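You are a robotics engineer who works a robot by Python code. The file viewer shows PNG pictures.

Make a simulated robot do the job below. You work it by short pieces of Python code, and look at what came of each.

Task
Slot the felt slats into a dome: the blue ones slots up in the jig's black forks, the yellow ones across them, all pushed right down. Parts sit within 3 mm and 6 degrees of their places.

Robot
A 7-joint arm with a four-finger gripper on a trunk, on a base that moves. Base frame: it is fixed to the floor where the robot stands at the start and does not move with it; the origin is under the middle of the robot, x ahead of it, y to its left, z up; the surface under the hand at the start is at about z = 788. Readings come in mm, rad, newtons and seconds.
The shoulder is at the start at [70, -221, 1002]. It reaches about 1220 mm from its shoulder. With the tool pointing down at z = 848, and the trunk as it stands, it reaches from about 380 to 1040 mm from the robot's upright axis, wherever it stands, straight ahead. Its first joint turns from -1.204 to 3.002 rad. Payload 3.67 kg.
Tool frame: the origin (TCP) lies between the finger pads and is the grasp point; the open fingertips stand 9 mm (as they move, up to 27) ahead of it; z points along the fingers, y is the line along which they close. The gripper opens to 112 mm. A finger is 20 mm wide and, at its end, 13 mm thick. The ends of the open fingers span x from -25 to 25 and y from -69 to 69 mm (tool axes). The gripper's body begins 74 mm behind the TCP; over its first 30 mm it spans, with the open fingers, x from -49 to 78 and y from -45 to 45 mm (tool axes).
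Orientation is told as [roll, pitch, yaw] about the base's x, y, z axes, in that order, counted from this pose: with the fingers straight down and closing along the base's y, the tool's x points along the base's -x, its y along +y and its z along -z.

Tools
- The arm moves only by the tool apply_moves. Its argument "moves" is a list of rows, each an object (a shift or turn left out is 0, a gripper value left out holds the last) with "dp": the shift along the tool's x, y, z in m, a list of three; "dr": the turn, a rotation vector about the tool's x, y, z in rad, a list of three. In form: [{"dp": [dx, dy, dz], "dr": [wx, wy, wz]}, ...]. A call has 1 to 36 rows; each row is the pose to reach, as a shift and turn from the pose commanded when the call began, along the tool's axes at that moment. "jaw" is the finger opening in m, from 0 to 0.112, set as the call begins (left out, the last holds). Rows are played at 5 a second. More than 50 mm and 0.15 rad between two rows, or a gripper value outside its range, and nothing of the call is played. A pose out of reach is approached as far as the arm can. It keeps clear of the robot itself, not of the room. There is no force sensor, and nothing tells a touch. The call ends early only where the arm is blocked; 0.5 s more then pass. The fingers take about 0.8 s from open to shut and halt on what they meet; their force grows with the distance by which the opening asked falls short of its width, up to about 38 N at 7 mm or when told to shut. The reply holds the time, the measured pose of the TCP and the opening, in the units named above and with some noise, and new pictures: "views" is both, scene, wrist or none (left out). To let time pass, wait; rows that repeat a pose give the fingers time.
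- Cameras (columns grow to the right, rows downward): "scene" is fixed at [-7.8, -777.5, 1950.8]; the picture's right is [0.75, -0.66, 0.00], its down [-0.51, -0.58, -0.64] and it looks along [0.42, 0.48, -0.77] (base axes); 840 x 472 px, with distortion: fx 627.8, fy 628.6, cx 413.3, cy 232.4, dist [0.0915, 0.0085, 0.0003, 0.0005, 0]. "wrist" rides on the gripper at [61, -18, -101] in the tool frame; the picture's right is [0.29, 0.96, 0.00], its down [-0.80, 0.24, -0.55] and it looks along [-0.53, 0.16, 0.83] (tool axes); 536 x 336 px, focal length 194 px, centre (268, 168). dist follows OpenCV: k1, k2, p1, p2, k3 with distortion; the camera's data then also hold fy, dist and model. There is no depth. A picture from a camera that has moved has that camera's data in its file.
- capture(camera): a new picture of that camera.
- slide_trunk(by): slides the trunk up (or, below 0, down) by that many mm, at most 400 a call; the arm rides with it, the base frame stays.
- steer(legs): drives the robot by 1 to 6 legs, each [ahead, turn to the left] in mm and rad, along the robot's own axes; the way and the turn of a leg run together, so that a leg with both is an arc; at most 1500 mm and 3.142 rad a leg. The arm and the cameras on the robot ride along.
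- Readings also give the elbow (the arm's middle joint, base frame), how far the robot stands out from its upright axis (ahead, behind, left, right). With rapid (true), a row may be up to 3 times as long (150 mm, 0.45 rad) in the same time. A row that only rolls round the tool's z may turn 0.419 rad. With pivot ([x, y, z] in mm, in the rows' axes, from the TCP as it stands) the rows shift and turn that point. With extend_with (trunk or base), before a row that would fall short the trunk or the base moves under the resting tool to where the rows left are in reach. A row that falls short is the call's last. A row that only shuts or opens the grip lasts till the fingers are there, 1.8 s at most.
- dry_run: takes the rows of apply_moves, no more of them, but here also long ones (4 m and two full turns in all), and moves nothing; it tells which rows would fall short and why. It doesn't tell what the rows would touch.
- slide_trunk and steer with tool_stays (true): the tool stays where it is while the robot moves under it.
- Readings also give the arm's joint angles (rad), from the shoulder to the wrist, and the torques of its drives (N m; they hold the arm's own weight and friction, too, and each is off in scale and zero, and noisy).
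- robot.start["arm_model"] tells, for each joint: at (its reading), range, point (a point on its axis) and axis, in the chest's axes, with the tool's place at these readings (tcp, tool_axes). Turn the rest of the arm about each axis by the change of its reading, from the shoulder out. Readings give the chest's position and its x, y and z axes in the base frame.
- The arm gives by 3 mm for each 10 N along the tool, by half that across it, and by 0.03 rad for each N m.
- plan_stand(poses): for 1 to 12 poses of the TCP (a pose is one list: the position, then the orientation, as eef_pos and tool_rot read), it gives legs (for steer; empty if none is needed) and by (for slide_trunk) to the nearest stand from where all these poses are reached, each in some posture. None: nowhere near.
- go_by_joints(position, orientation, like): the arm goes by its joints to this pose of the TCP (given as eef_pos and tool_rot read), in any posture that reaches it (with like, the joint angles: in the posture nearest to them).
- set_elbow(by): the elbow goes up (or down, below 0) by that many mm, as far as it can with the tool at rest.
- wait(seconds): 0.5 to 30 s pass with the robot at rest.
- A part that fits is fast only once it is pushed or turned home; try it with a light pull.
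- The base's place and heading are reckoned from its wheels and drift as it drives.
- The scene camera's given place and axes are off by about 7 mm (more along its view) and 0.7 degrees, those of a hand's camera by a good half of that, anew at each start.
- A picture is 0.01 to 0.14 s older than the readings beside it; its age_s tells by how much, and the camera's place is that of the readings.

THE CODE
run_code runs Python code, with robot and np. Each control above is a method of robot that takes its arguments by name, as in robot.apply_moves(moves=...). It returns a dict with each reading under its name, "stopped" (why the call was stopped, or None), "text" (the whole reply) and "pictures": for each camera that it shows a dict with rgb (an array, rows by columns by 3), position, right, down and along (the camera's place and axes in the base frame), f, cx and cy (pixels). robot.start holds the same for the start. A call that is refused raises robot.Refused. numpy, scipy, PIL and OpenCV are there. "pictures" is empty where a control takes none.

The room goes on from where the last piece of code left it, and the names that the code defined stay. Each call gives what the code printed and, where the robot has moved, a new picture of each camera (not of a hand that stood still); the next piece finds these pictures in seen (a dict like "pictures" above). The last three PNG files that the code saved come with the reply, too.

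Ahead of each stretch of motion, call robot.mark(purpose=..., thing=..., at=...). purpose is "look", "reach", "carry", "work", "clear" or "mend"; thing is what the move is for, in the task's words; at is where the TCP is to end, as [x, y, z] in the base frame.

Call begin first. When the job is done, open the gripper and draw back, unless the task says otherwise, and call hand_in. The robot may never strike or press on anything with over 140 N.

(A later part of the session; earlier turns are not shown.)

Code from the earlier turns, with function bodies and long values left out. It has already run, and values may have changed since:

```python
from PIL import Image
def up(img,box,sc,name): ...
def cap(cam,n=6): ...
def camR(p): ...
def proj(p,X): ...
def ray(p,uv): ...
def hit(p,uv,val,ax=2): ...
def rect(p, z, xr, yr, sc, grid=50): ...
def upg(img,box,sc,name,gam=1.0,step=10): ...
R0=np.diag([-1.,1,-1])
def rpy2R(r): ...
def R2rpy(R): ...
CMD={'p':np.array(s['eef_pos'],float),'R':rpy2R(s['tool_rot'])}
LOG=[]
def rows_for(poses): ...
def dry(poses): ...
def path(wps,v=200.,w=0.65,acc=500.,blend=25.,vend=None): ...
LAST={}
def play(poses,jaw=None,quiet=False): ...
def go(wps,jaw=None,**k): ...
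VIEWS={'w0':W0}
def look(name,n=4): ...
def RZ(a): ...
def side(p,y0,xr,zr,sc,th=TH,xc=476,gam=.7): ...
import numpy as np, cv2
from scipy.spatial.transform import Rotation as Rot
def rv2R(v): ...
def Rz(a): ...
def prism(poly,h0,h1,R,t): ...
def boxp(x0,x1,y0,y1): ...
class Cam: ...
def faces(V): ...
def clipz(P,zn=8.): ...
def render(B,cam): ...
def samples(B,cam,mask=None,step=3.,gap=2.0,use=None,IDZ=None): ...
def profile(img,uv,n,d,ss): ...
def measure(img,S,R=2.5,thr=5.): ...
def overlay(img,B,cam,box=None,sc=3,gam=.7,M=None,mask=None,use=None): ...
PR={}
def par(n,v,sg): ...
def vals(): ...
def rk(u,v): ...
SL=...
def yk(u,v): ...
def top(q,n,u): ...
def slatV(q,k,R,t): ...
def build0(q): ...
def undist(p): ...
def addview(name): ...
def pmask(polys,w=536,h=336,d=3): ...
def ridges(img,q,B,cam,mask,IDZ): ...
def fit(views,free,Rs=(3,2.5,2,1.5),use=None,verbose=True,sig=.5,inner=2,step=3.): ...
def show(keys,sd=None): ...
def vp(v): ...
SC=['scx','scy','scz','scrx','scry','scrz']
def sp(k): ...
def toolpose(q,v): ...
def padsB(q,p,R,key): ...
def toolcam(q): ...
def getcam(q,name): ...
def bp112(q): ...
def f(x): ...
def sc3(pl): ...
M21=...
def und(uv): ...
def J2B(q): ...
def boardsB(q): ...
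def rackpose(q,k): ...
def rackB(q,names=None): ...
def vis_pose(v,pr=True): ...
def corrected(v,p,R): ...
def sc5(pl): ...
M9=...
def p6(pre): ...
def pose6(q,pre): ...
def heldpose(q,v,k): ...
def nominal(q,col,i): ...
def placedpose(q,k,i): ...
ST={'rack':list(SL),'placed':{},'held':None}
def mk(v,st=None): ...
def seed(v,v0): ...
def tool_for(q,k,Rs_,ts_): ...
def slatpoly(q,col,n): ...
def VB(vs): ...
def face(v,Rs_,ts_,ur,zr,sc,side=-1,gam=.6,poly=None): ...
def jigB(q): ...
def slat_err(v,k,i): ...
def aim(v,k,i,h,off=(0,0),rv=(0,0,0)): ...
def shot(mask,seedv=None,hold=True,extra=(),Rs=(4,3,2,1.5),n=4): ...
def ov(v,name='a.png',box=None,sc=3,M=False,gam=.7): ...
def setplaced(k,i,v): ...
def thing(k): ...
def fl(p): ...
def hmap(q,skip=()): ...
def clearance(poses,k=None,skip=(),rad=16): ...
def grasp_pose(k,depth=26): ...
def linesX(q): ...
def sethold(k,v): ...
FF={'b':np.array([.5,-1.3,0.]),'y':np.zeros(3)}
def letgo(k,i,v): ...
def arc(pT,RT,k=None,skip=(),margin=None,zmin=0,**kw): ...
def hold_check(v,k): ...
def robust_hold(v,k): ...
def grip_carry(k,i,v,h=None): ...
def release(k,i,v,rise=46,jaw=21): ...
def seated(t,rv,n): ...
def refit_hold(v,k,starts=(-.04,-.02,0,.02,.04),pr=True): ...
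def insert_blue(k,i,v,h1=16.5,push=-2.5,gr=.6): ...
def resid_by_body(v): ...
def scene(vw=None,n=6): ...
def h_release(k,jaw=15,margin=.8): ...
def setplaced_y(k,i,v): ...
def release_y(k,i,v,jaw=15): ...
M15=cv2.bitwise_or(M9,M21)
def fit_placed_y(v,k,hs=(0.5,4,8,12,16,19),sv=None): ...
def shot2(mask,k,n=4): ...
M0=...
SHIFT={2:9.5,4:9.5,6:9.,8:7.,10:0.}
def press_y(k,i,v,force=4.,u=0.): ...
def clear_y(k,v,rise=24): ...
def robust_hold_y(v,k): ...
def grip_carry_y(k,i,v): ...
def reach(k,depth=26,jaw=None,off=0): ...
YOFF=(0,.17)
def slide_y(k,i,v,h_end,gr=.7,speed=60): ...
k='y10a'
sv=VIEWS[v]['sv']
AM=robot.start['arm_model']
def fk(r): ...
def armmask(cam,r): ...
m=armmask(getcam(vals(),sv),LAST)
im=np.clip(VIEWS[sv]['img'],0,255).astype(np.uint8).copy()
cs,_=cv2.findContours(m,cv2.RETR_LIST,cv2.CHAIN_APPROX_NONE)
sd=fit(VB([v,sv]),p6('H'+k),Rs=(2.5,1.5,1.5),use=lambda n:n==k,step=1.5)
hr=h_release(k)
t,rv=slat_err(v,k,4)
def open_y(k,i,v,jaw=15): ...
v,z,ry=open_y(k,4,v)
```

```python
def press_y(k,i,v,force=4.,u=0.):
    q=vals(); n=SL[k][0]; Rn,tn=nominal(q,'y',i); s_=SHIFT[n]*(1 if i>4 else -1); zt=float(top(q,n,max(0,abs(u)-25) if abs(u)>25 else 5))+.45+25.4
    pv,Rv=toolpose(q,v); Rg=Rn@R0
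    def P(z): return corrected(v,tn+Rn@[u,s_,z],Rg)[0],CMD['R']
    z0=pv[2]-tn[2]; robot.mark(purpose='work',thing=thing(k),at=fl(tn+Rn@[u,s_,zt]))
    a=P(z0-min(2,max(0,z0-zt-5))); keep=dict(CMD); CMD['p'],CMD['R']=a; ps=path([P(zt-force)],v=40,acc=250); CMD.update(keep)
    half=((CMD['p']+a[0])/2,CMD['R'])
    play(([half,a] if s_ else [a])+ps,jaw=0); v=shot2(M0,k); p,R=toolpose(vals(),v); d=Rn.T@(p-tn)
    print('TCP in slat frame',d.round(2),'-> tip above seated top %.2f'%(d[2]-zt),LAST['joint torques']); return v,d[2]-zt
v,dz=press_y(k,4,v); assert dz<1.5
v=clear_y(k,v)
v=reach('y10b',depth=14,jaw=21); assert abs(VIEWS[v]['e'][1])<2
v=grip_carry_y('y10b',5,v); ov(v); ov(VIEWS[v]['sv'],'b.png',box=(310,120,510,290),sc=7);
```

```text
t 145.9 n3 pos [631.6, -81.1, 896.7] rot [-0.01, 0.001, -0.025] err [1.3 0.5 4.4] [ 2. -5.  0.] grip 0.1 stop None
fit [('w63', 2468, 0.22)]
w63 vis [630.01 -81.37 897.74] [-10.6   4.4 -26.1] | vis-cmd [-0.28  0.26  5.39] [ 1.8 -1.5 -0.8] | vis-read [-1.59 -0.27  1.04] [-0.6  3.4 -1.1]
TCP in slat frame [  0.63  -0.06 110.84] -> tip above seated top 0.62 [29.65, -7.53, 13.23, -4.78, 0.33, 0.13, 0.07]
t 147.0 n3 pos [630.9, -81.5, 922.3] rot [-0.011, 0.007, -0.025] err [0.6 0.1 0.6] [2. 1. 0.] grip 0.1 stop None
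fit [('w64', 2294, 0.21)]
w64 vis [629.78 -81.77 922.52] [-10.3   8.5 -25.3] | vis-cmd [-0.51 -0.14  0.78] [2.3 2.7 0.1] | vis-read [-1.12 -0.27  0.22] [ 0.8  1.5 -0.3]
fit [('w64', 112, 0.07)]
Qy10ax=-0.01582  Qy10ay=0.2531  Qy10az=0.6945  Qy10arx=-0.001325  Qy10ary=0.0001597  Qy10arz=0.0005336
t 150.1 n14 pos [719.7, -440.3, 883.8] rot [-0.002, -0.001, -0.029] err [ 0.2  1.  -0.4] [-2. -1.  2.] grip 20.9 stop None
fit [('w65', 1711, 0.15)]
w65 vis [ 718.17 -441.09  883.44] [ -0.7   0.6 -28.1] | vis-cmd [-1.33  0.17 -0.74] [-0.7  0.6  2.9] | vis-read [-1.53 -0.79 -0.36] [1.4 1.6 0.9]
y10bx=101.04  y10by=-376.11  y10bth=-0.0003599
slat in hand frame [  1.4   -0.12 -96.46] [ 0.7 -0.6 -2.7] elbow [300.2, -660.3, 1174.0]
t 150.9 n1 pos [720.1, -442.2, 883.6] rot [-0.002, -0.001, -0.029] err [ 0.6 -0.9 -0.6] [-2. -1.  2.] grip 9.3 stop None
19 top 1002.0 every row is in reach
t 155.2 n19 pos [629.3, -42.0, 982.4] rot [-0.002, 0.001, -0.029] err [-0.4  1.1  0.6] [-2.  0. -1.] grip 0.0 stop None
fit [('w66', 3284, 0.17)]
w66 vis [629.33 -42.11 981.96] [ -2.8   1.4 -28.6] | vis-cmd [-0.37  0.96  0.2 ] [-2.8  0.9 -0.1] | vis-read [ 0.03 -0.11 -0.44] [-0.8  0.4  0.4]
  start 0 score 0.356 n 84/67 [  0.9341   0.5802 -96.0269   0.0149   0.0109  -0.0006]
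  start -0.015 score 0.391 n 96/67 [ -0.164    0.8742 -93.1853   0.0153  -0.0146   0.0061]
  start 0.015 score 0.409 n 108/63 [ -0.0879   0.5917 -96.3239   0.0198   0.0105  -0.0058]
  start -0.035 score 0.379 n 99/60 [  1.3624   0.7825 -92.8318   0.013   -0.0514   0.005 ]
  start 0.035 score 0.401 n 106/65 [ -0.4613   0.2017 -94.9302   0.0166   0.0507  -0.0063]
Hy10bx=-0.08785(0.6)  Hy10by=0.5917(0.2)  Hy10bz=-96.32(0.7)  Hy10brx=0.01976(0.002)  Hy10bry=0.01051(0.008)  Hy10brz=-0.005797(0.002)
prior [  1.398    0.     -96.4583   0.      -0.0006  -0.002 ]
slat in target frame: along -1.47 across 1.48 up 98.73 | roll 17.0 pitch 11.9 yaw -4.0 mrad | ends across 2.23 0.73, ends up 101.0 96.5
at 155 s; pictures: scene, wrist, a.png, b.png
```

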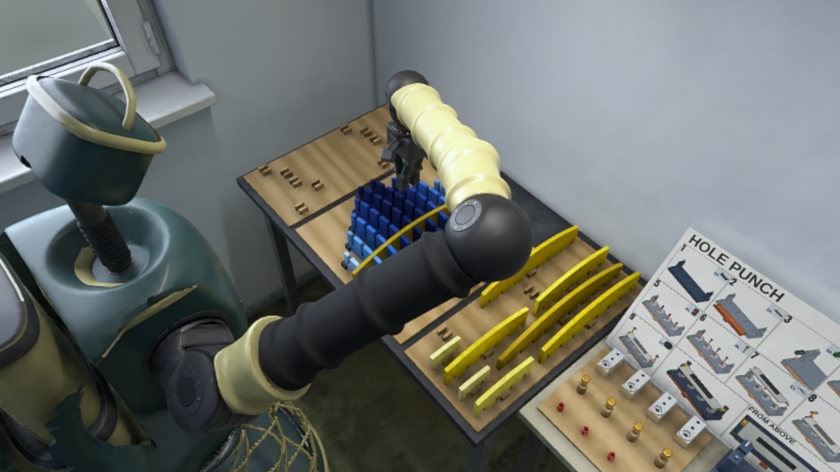

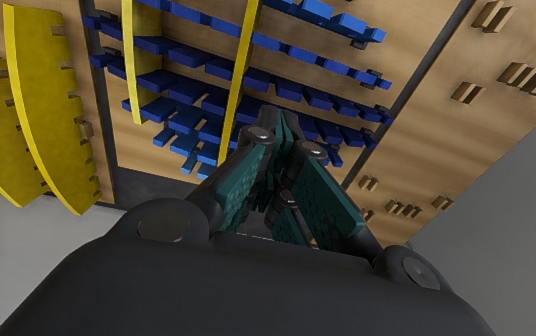

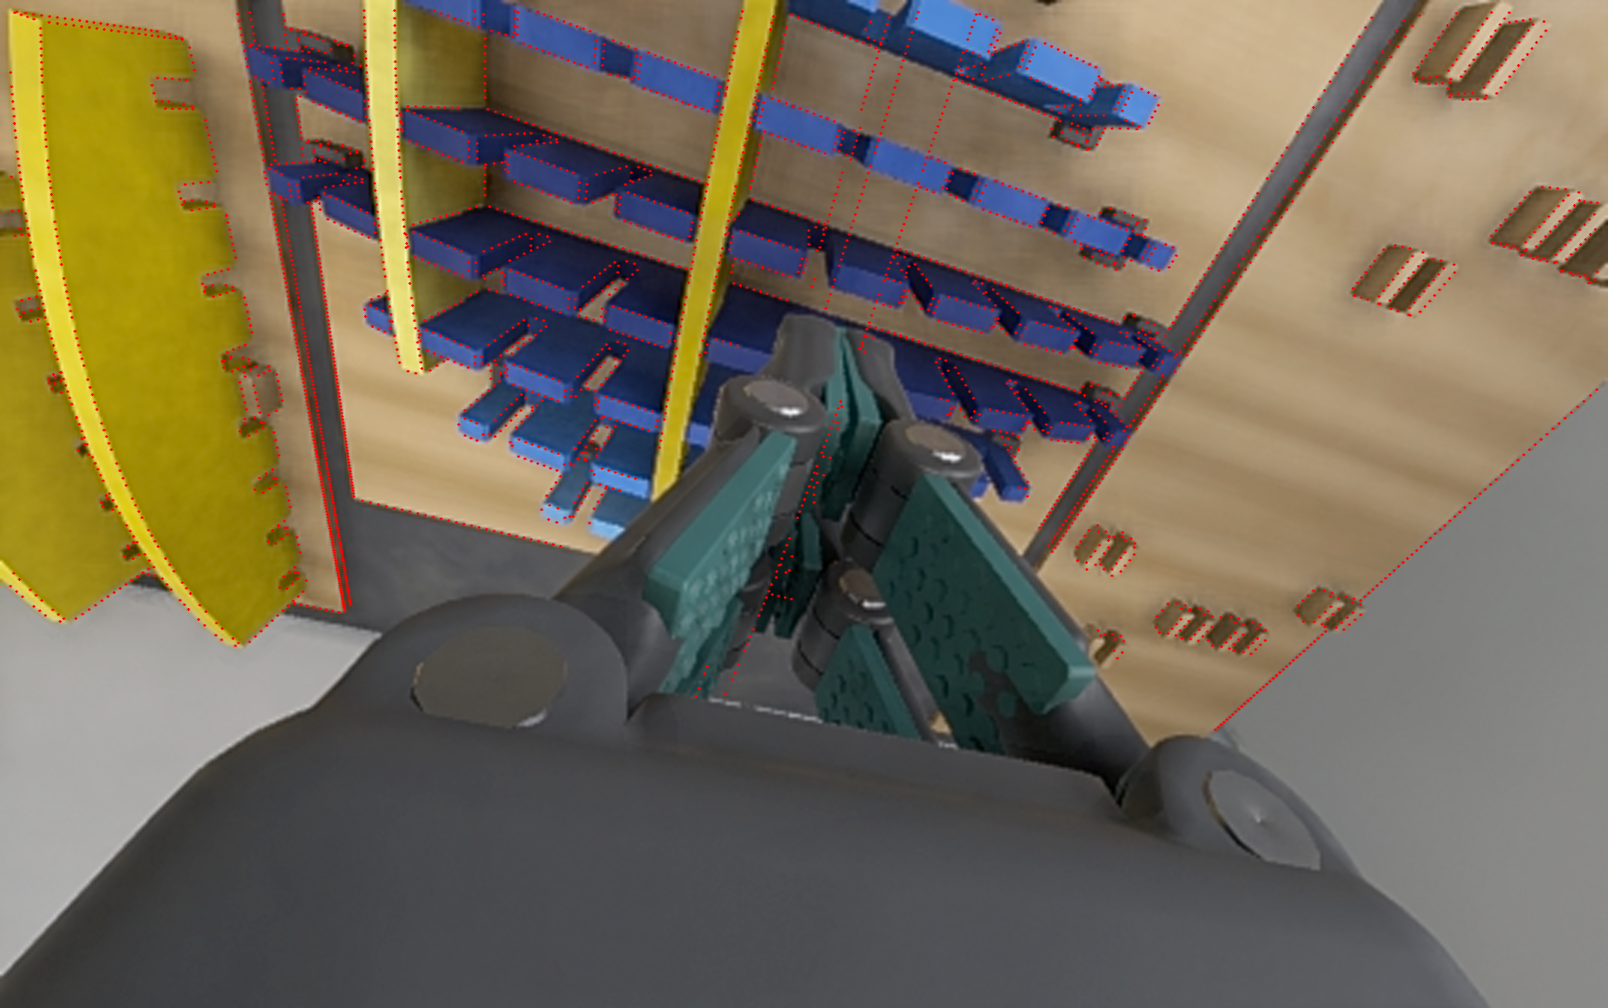

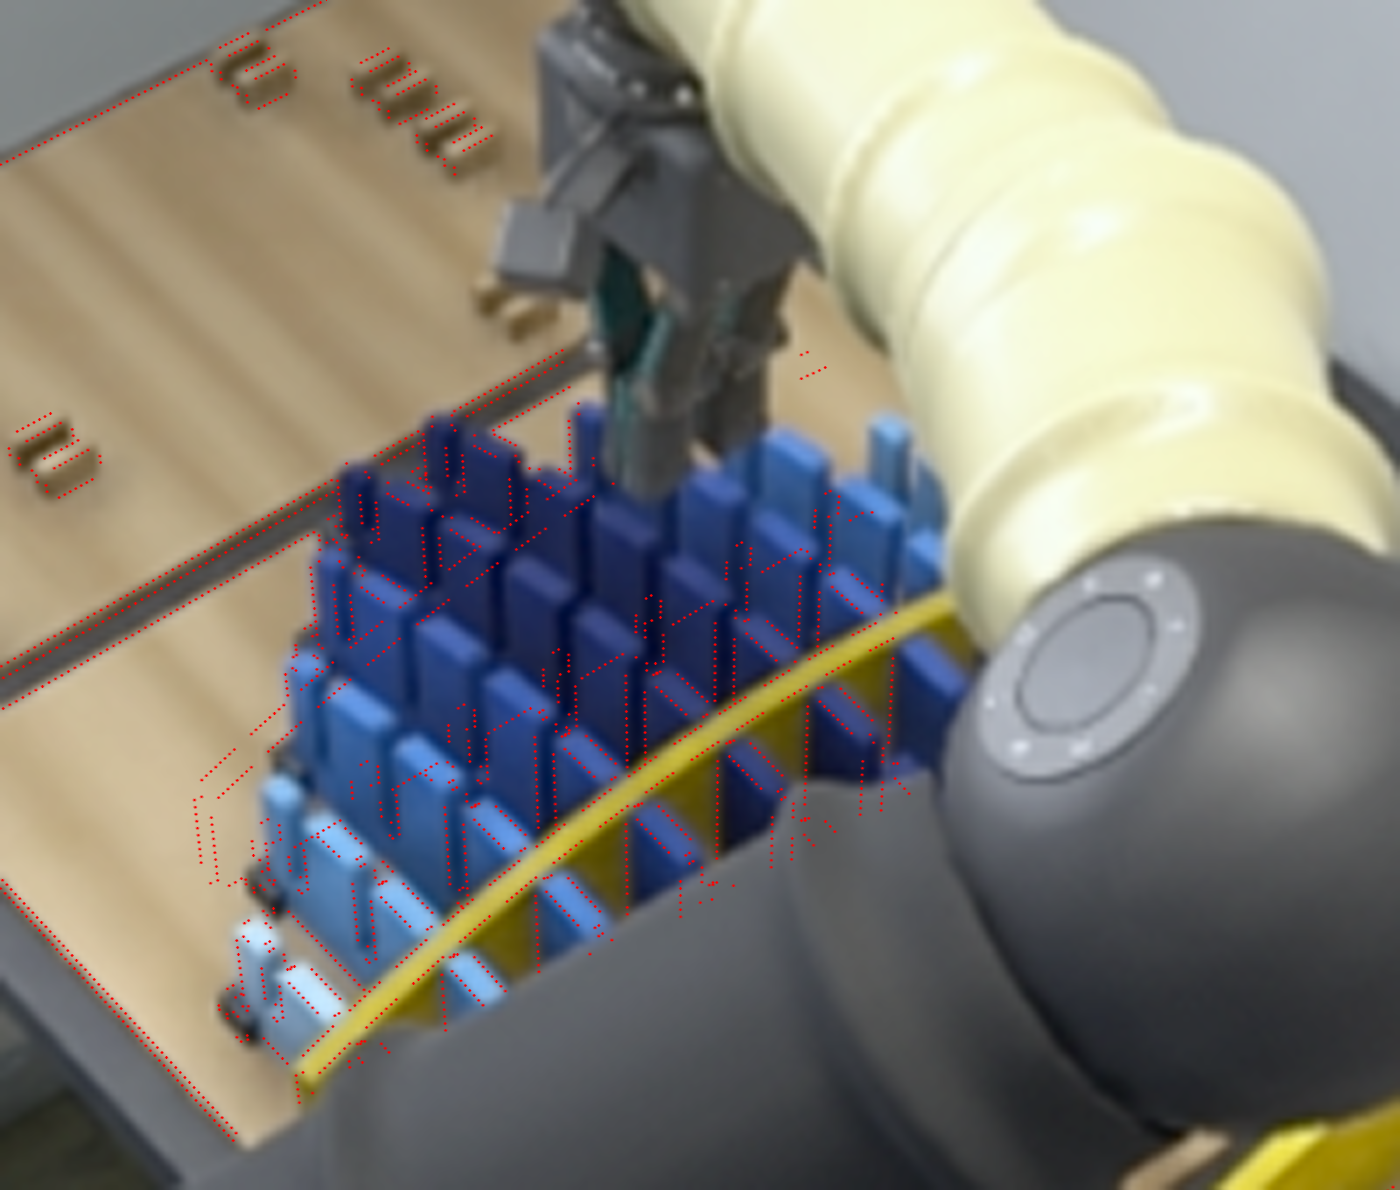

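```python
k='y10b'; ST['held']=None; ST['rack'].append(k)
sv=scene(None,8); fit(VB([sv]),SC,Rs=(1.5,1.5),use=lambda n:n!=k)
RK=[x for x in ST['rack']]; before={a:PR[a][0] for x in RK for a in sp(x)}
for a,sg in zip(sp(k),(5,3,.03)): PR[a][2]=sg
sd=fit(VB([sv]),sum([sp(x) for x in RK],[]),Rs=(3,2,1.5),use=lambda n:n in RK,step=2)
for x in RK: print(x,[round(PR[a][0]-before[a],4) for a in sp(x)])
ov(sv,'a.png',box=(410,210,660,430),sc=6); upg(VIEWS[sv]['rgb'],(410,210,660,430),6,'b.png',.8,0)
for l in LOG[-4:]: print(l['r']['t'],l['jaw'],l['r']['grip_width'],l['r']['joint angles'],l['r']['joint torques'],l['r']['chest position'])
```

```text
fit [('s12', 996, 0.15)]
fit [('s12', 736, 0.14)]
y8a [0.0217, 0.3468, 0.0002]
y2a [-0.108, -0.0296, 0.0]
y6a [-0.1197, 0.0741, 0.0005]
y6b [-0.0466, -0.0006, 0.0004]
y2b [0.017, -0.0454, -0.0002]
y4b [-0.1415, -0.0507, -0.0002]
y8b [0.0417, -0.0541, 0.0003]
y10b [0.0021, -0.0731, -0.0002]
147.0 None 0.1 [2.306, 0.588, 0.979, 2.014, -1.061, -1.243, 1.176] [35.17, -6.45, 16.28, -8.07, 0.02, 0.04, -0.06] [-0.1, -0.2, 1001.4]
150.1 21 20.9 [2.307, 1.047, 0.798, 1.763, -1.251, -1.408, 0.579] [32.6, -19.97, 19.99, -6.18, -0.1, 0.02, 0.02] [1.1, -0.5, 1001.6]
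150.9 0 9.3 [2.309, 1.047, 0.798, 1.761, -1.251, -1.408, 0.578] [32.2, -20.23, 20.3, -4.95, -0.22, 0.21, 0.05] [1.1, -0.5, 1001.6]
155.2 None 0.0 [2.358, 0.525, 1.031, 1.951, -0.963, -1.288, 1.178] [35.48, -3.55, 16.28, -10.53, 0.03, 0.21, -0.09] [0.7, -0.9, 1001.7]
at 155 s; pictures: a.png, b.png
```

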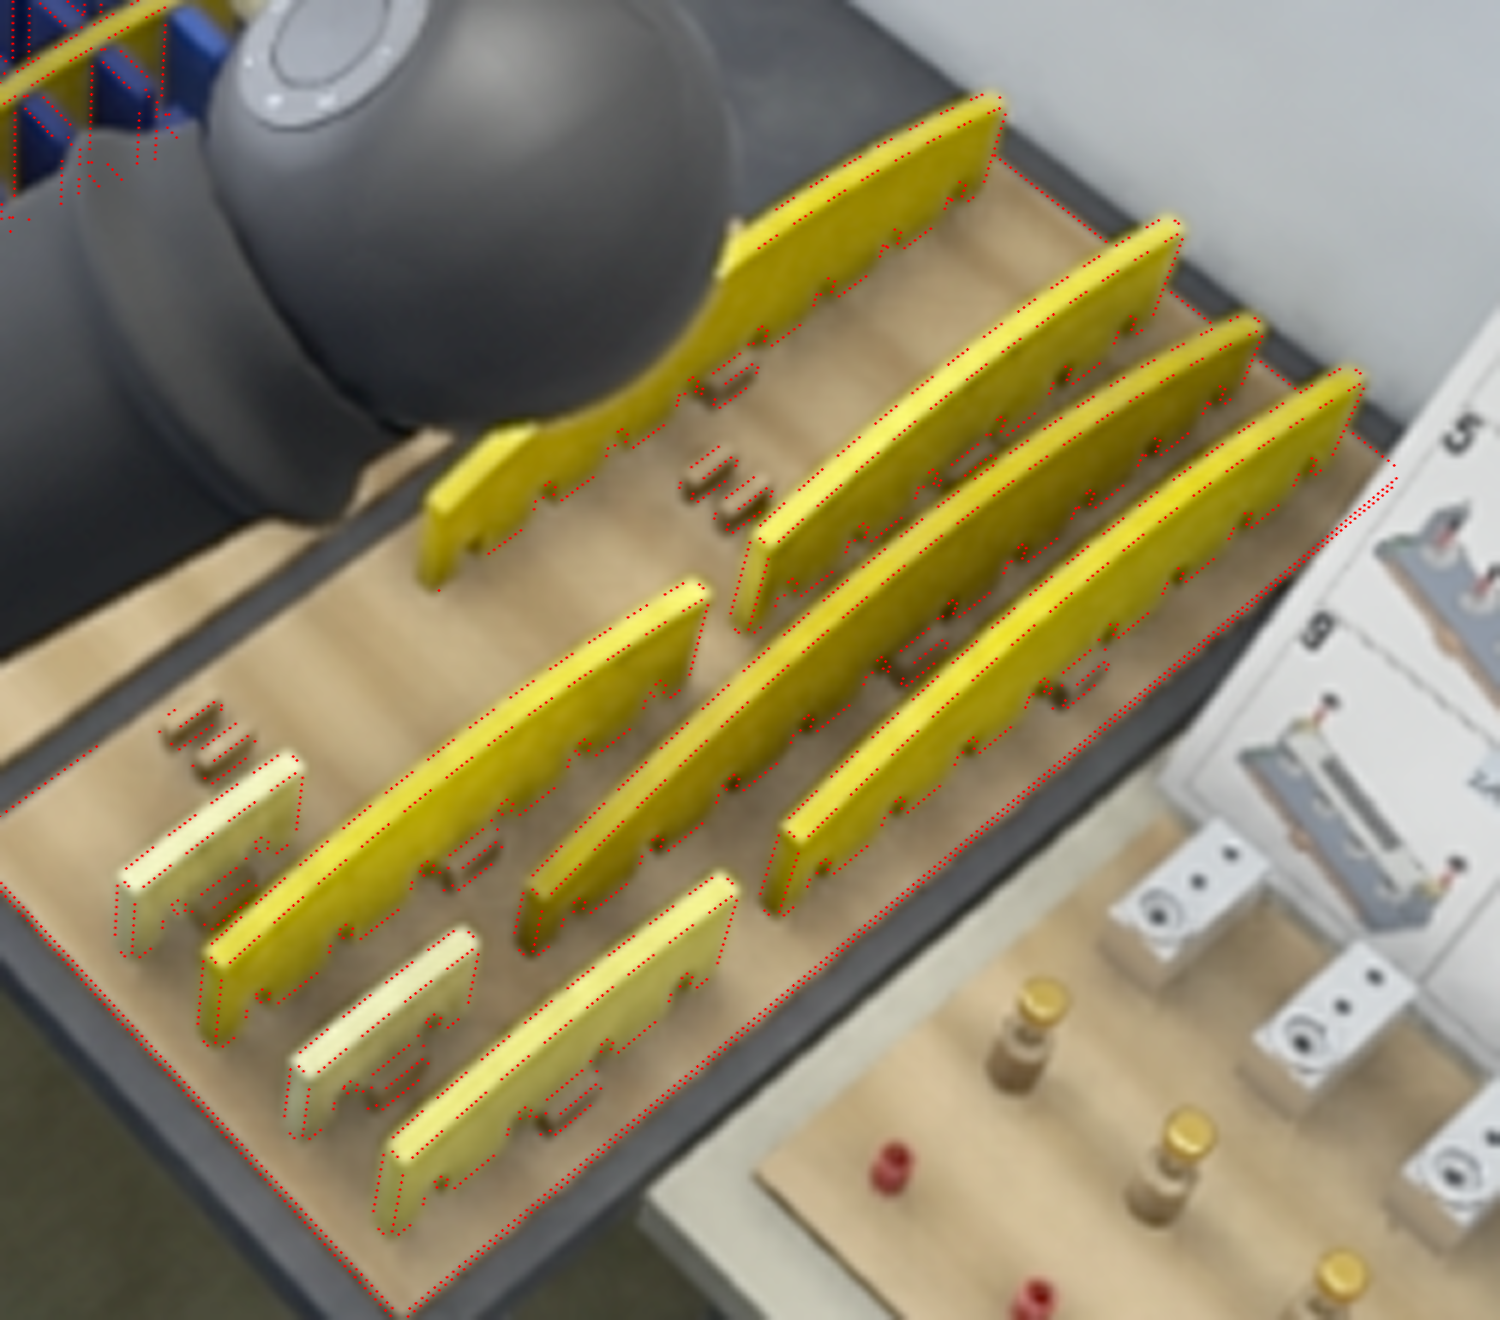

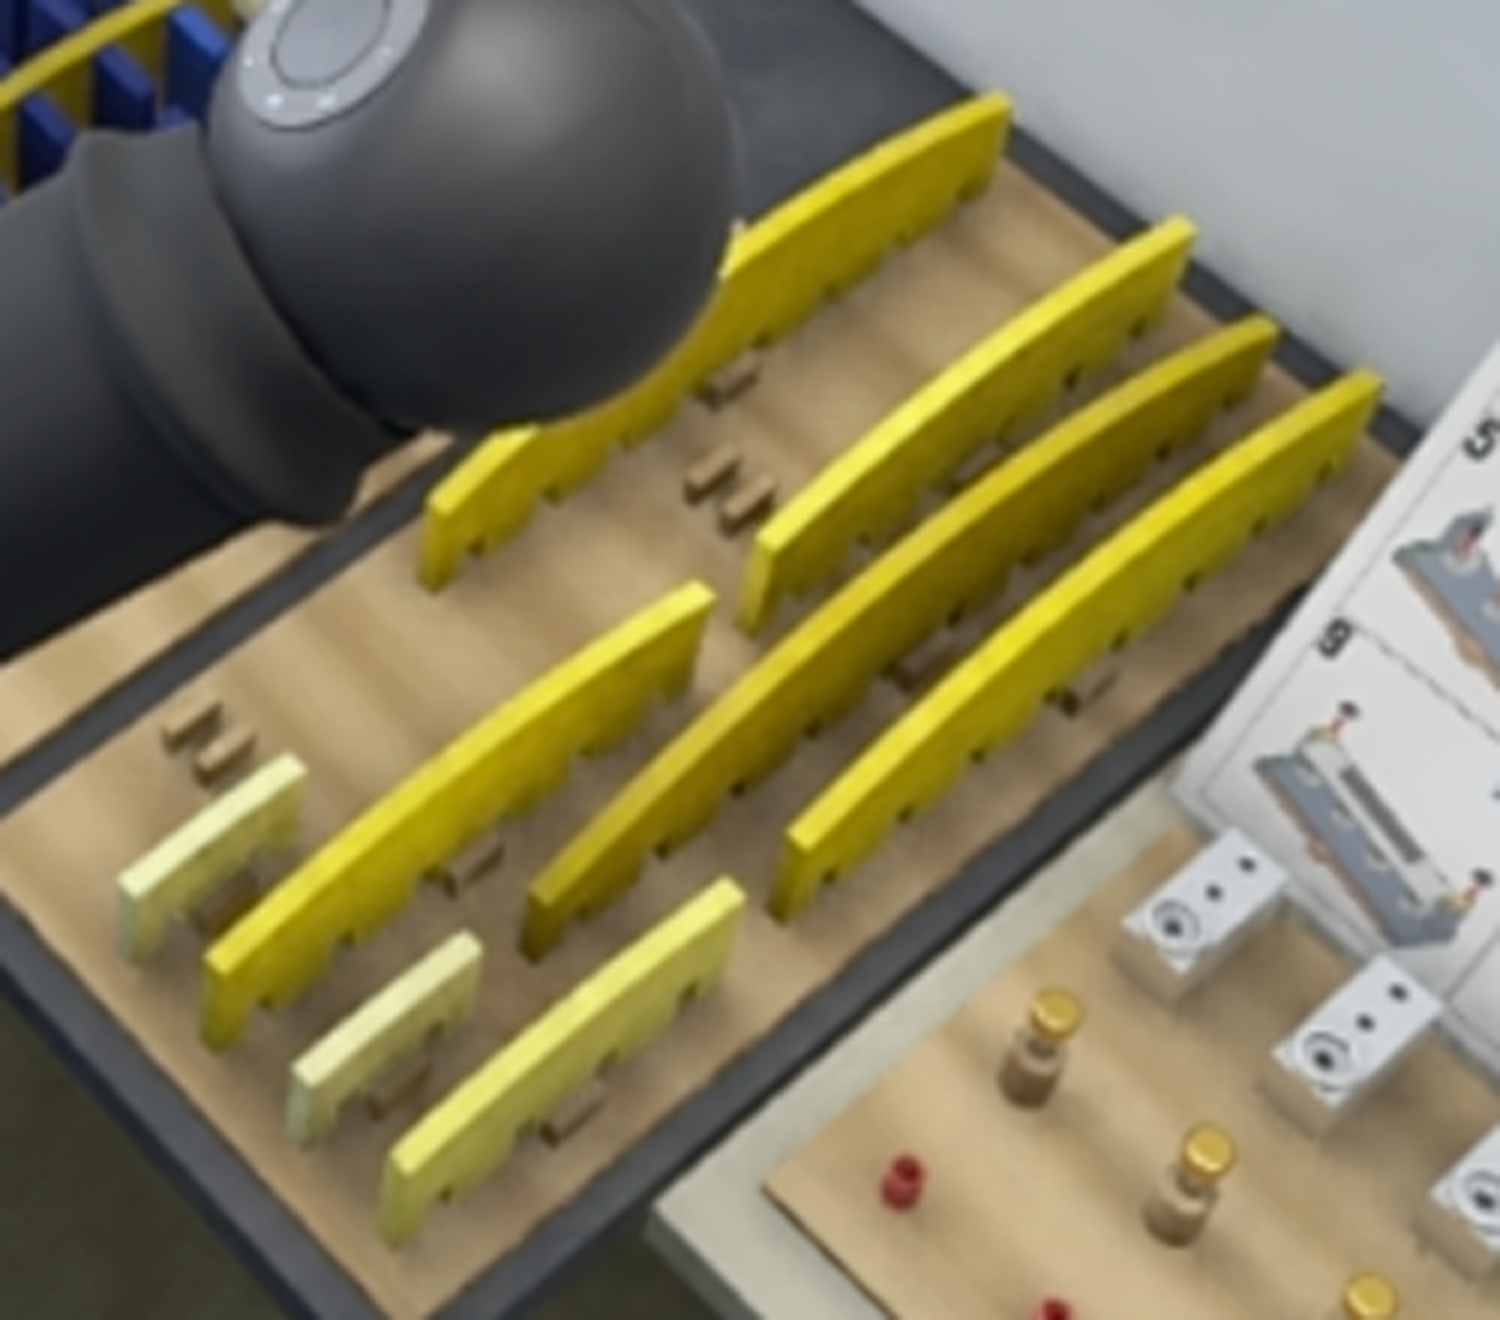

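```python
for a,val in before.items(): PR[a][0]=val
for a,sg in zip(sp(k),(1,1,.005)): PR[a][2]=sg
def reach(k,depth=26,jaw=None,off=0,purpose='reach'):
    pT,RT=grasp_pose(k,depth); pT=pT+RT@R0@[off,0,0]; ps=arc(pT-FFR,RT,skip=(k,),zmin=pT[2]+depth+36,vend=250)
    t=dry(ps); assert t.startswith('every row'),t
    robot.mark(purpose=purpose,thing=thing(k),at=fl(pT)); play(ps,jaw)
    v=shot(M21,extra=sp(k)); show(sp(k)); q=vals(); p,R=toolpose(q,v); Rs_,ts_=rackpose(q,k); e=(R@R0).T@(ts_-p)
    print('slat in hand frame',e.round(2),(Rot.from_matrix((R@R0).T@Rs_).as_rotvec()*1000).round(1),'elbow',LAST['elbow']); VIEWS[v]['e']=e; return v
FFR=np.array([-.8,-.3,-.3])
v=reach(k,depth=17,jaw=21,purpose='mend'); assert abs(VIEWS[v]['e'][1])<2
v0=v; sethold(k,v); r=play([(CMD['p'],CMD['R'])]*2,jaw=0); print(r['joint torques'])
v=shot(M9); q=vals(); Rs_,ts_=heldpose(q,v,k); print('moved in rack',(ts_-rackpose(q,k)[1]).round(2))
r=go([(CMD['p']+[0,0,6],CMD['R'])],v=20); print(r['joint torques'])
v=shot(M9); q=vals(); Rs_,ts_=heldpose(q,v,k); print('moved in rack',(ts_-rackpose(q,k)[1]).round(2)); ov(v);
```

```text
t 158.7 n16 pos [720.1, -441.1, 880.1] rot [-0.002, 0.001, -0.029] err [-0.2 -0.1 -1.4] [-2.  1.  2.] grip 21.0 stop None
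fit [('w67', 1686, 0.15)]
w67 vis [ 718.94 -441.8   880.47] [  0.1   1.2 -28.5] | vis-cmd [-1.36 -0.78 -1.01] [0.2 1.2 2.3] | vis-read [-1.16 -0.7   0.37] [2.1 0.1 0.5]
y10bx=101.32  y10by=-376.10  y10bth=-0.0006153
slat in hand frame [  0.94   0.49 -93.49] [-0.1 -1.2 -2.6] elbow [298.2, -657.5, 1172.9]
t 159.5 n2 pos [721.7, -440.4, 881.5] rot [0.0, 0.001, -0.029] err [1.4 0.6 0. ] [0. 1. 2.] grip 9.0 stop None
[31.59, -19.5, 19.97, -6.01, -0.32, 0.13, -0.02]
fit [('w68', 1705, 0.15)]
w68 vis [ 719.16 -440.99  880.72] [  1.2   1.6 -28.4] | vis-cmd [-1.15  0.03 -0.76] [1.3 1.6 2.4] | vis-read [-2.54 -0.59 -0.78] [1.2 0.6 0.6]
Hy10bx=0.909(0.4)  Hy10by=-0.07238(0.09)  Hy10bz=-93.57(0.3)  Hy10brx=-0.002251(0.001)  Hy10bry=-0.00119(0.002)  Hy10brz=-0.002282(0.0007)
moved in rack [0.13 0.35 0.17]
t 160.5 n2 pos [720.5, -440.7, 886.3] rot [0.0, 0.001, -0.029] err [ 0.2  0.3 -1.2] [0. 1. 2.] grip 9.0 stop None
[33.5, -20.02, 19.87, -6.02, -0.08, -0.18, -0.02]
fit [('w69', 1774, 0.15)]
w69 vis [ 719.04 -441.17  886.5 ] [  1.6   2.  -28.4] | vis-cmd [-1.26 -0.16 -0.97] [1.6 2.  2.5] | vis-read [-1.46 -0.47  0.2 ] [1.6 1.  0.6]
Hy10bx=0.9124(0.4)  Hy10by=-0.05536(0.09)  Hy10bz=-93.52(0.3)  Hy10brx=-0.002025(0.001)  Hy10bry=-0.001204(0.002)  Hy10brz=-0.002014(0.0007)
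moved in rack [-0.02  0.22  6.  ]
at 161 s; pictures: scene, wrist, a.png
```

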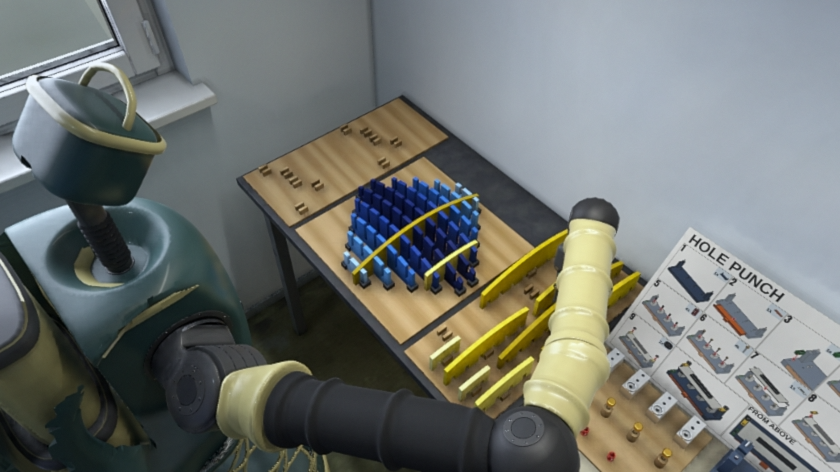

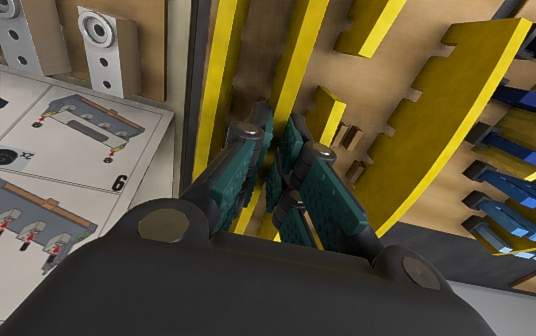

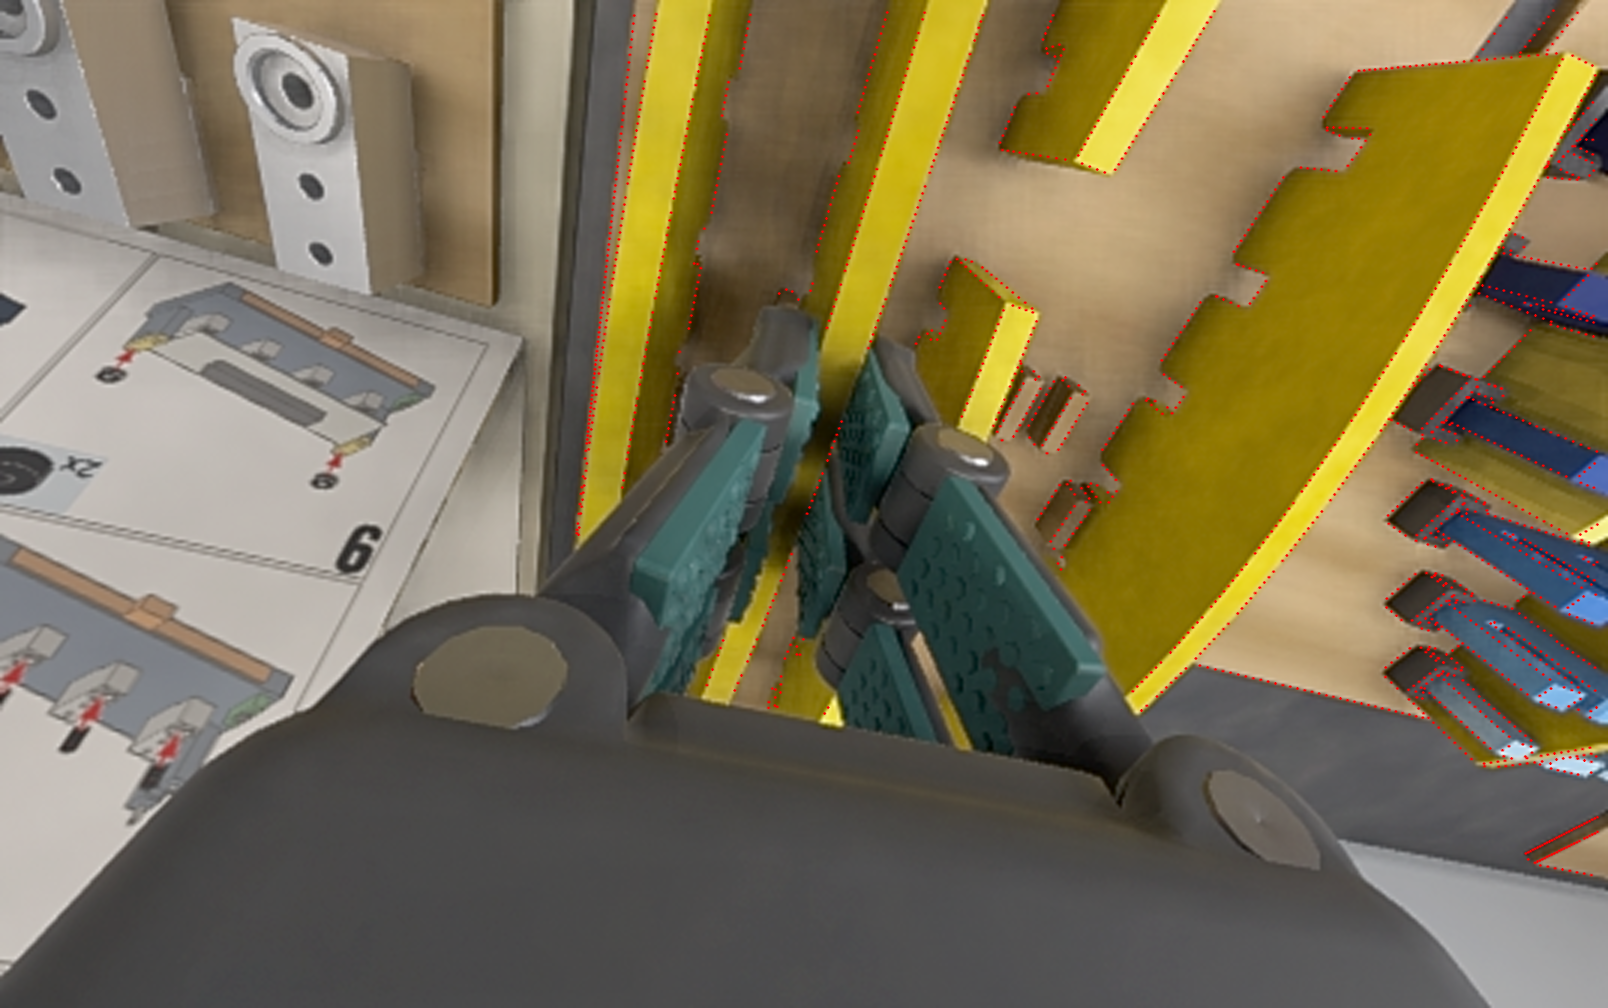

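```python
def carry_y(k,i):
    n=SL[k][0]; q=vals(); Rn,tn=nominal(q,'y',i); pT,RT=tool_for(q,k,Rn,tn); h=float(top(q,n,0))+11+n*.3
    robot.mark(purpose='carry',thing=thing(k),at=fl(pT+[0,0,18]))
    pH=pT+[0,0,h]-FF['y']
    for z in np.arange(pH[2]+20,1100,5):
        ps=path([(np.r_[CMD['p'][:2],z],CMD['R']),(np.r_[pH[:2],z],RT),(pH,RT)],blend=32,vend=200,v=170,acc=300)
        c=np.array(clearance(ps,k,rad=22)); far=np.array([np.linalg.norm(p[:2]-pH[:2])>8 for p,R in ps])
        if c[far].min()>=24: break
    t=dry(ps); print(len(ps),'top',z.round(),t); assert t.startswith('every row')
    r=play(ps); assert r['grip_width']>6,'lost'
    v=shot(M9,hold=False); robust_hold_y(v,k); slat_err(v,k,i); return v
def grip_carry_y(k,i,v):
    sethold(k,v); robot.mark(purpose='reach',thing=thing(k),at=fl(CMD['p'])); r=play([(CMD['p'],CMD['R'])]*3,jaw=0)
    assert 6<r['grip_width']<11
    return carry_y(k,i)
FF['y']=np.array([-.4,.3,0])
v=carry_y(k,5); ov(v); ov(VIEWS[v]['sv'],'b.png',box=(310,120,510,290),sc=7);
```

```text
19 top 999.0 every row is in reach
t 164.8 n19 pos [631.6, -43.8, 979.7] rot [0.0, -0.001, -0.029] err [ 1.5 -0.1  0.9] [-2. -2. -1.] grip 9.0 stop None
fit [('w70', 3408, 0.17)]
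w70 vis [629.19 -43.09 979.71] [ -1.    0.6 -28.7] | vis-cmd [-0.95  0.63  0.9 ] [-3.  -0.5 -0.2] | vis-read [-2.41  0.71  0.01] [-0.9  1.7  0.3]
  start 0 score 0.825 n 252/122 [  0.9444  -0.3976 -93.8837  -0.0073  -0.002   -0.0016]
  start -0.015 score 0.825 n 251/123 [  0.9174  -0.4033 -93.8706  -0.0073  -0.0022  -0.0016]
  start 0.015 score 0.820 n 254/123 [  0.9256  -0.4019 -93.9222  -0.0074  -0.0017  -0.0015]
  start -0.035 score 0.824 n 251/123 [  0.9116  -0.4016 -93.8879  -0.0073  -0.0021  -0.0015]
  start 0.035 score 0.823 n 255/124 [  0.9559  -0.4007 -93.9241  -0.0074  -0.0015  -0.0015]
Hy10bx=0.9444(0.3)  Hy10by=-0.3976(0.09)  Hy10bz=-93.88(0.4)  Hy10brx=-0.007277(0.0009)  Hy10bry=-0.002013(0.004)  Hy10brz=-0.00156(0.001)
prior [  0.9371   0.     -93.4867   0.      -0.0012  -0.002 ]
slat in target frame: along -0.47 across -0.31 up 98.93 | roll -8.3 pitch -1.4 yaw 0.3 mrad | ends across -0.36 -0.26, ends up 98.7 99.2
at 165 s; pictures: scene, wrist, a.png, b.png
```

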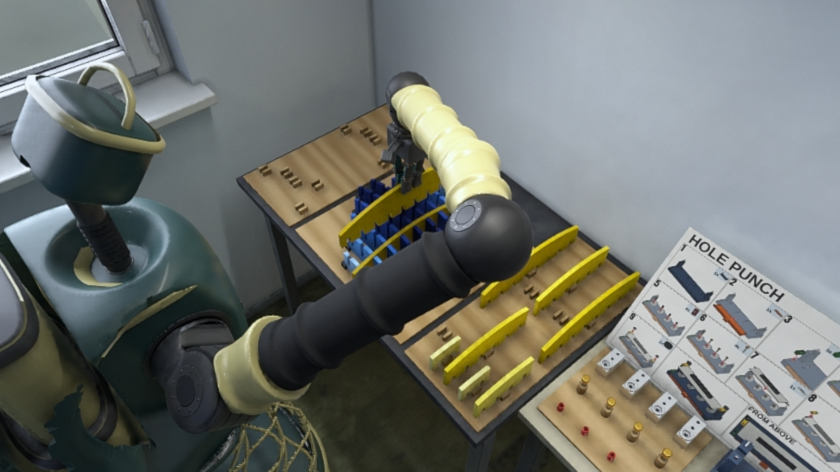

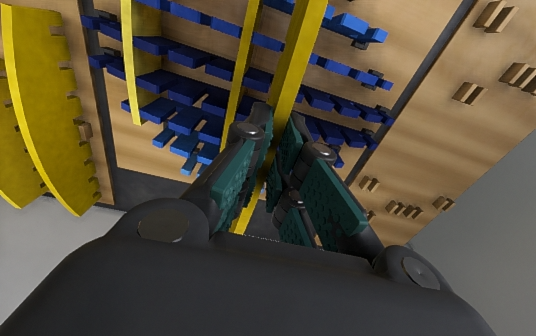

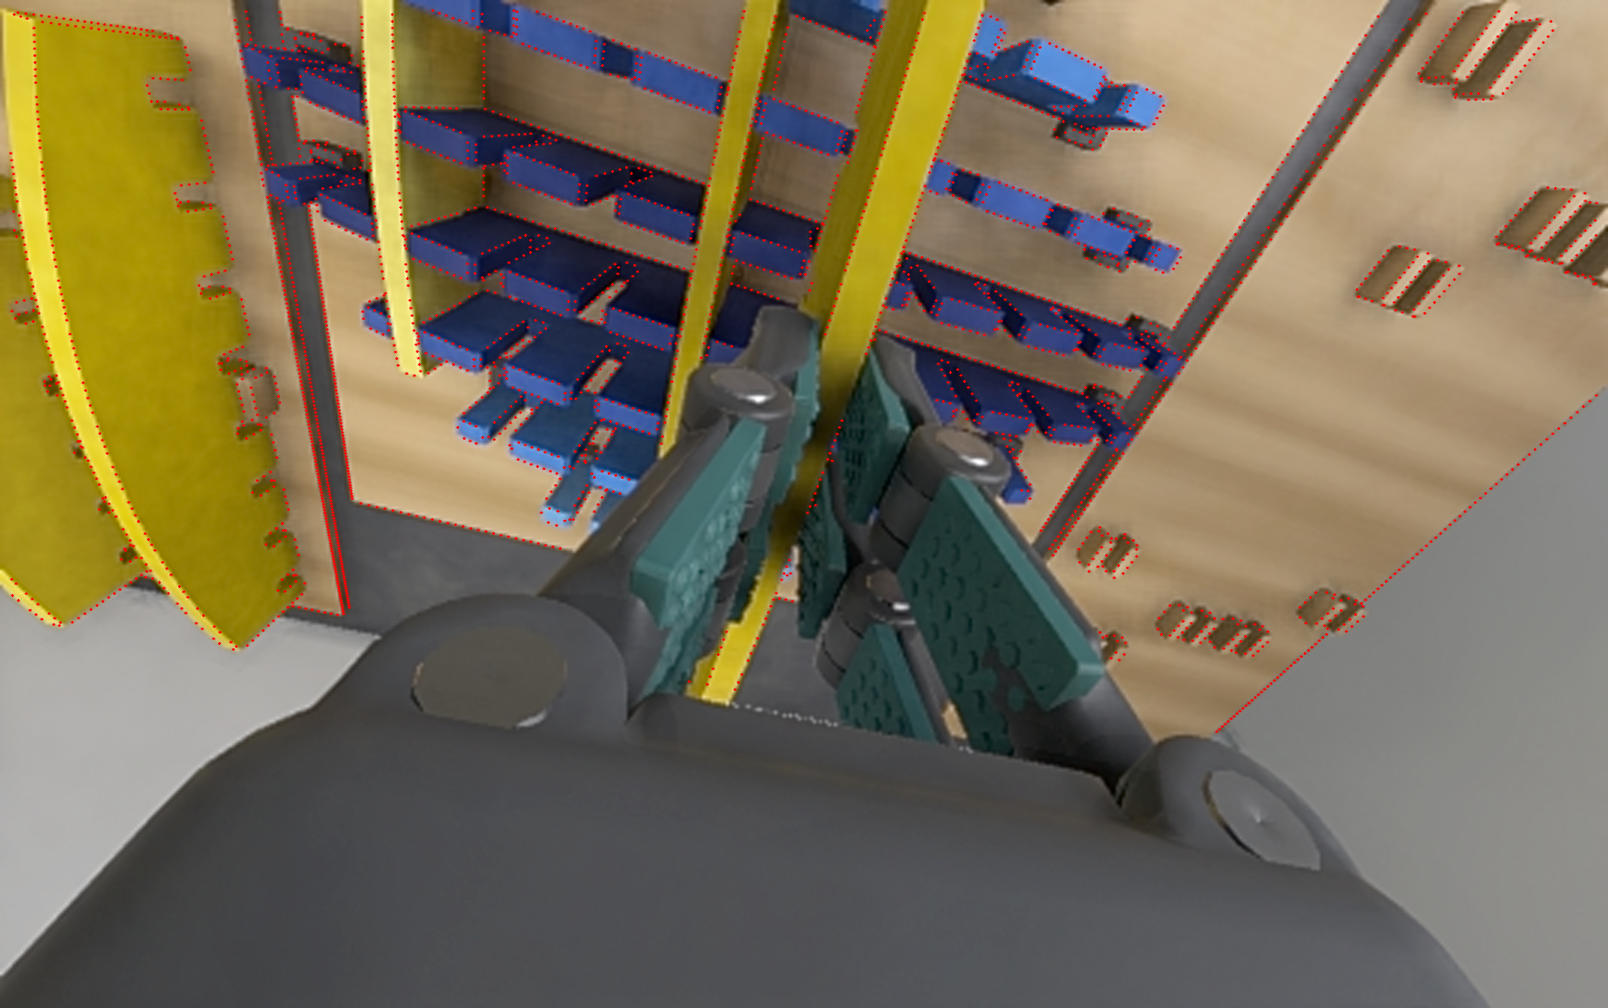

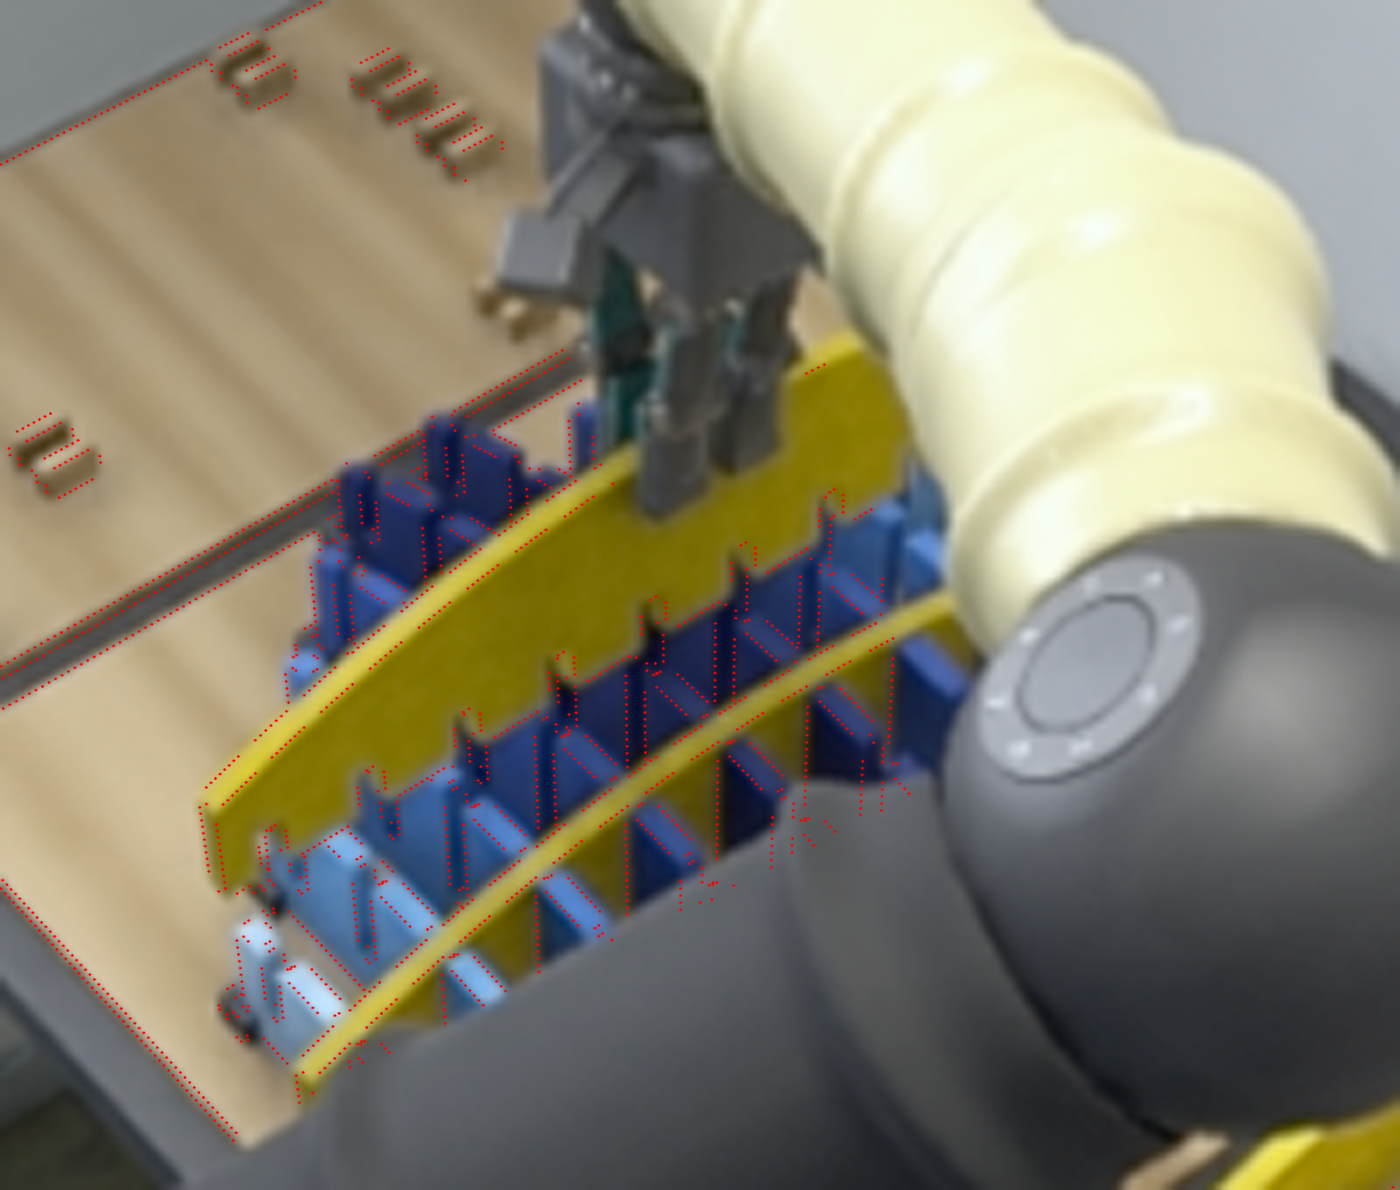

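```python
print(k,v)
v,t,rv=slide_y(k,5,v,h_release(k))
print(t,rv)
v,z,ry=open_y(k,5,v)
print(z,ry)
```

```text
y10b w70
slat in target frame: along -0.47 across -0.31 up 98.93 | roll -8.3 pitch -1.4 yaw 0.3 mrad | ends across -0.36 -0.26, ends up 98.7 99.2
t 167.0 n9 pos [631.0, -42.8, 899.0] rot [0.013, 0.003, -0.028] err [0.3 1.1 0.1] [4. 1. 1.] grip 9.0 stop None
fit [('w71', 3890, 0.2)]
w71 vis [630.19 -43.52 899.36] [ 11.7   5.  -29.5] | vis-cmd [-0.51  0.37  0.51] [ 3.   2.7 -0.9] | vis-read [-0.81 -0.72  0.36] [-1.3  2.  -1.5]
fit [('w71', 249, 0.07), ('s14', 76, 0.19)]
Hy10bx=1.075(0.5)  Hy10by=-0.3451(0.1)  Hy10bz=-93.50(0.4)  Hy10brx=-0.005608(0.001)  Hy10bry=-0.01343(0.005)  Hy10brz=-0.002842(0.001)
slat in target frame: along 0.26 across 0.52 up 18.96 | roll 6.0 pitch -8.4 yaw -2.0 mrad | ends across 0.90 0.15, ends up 17.4 20.6
[36.63, -3.28, 15.47, -8.62, -0.09, 0.13, 0.01]
[ 0.25761785  0.52290957 18.96242775] [ 0.00604761 -0.00841178 -0.00197905]
slat in target frame: along 0.26 across 0.52 up 18.96 | roll 6.0 pitch -8.4 yaw -2.0 mrad | ends across 0.90 0.15, ends up 17.4 20.6
t 167.6 n1 pos [631.2, -42.7, 899.4] rot [0.014, 0.002, -0.026] err [0.5 1.2 0.5] [ 5. -0.  3.] grip 15.4 stop None
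fit [('w72', 2499, 0.2)]
w72 vis [630.15 -43.43 899.63] [ 12.1   2.6 -29.3] | vis-cmd [-0.55  0.46  0.78] [ 3.3  0.4 -0.7] | vis-read [-1.05 -0.73  0.23] [-1.9  0.7 -3.3]
  start 0.5 score 0.86 n 215 [-0.172 -0.029  0.624 -0.001 -0.008 -0.001]
  start 5 score 0.87 n 216 [-0.137 -0.028  0.586 -0.002 -0.008 -0.001]
  start 10 score 0.57 n 132 [-0.533 -1.236 15.319 -0.001  0.012 -0.002]
  start 14 score 0.76 n 131 [-0.245 -1.051 14.601 -0.004  0.019  0.   ]
  start 18 score 0.62 n 115 [-0.664 -0.761 12.855 -0.02   0.015  0.003]
Qy10bx=-0.1369(0.8)  Qy10by=-0.02791(0.1)  Qy10bz=0.586(0.6)  Qy10brx=-0.001503(0.001)  Qy10bry=-0.008126(0.007)  Qy10brz=-0.0008559(0.001)
ends up -1.0 2.1
0.5860063200180308 -0.008126041980542092
at 168 s; pictures: scene, wrist
```

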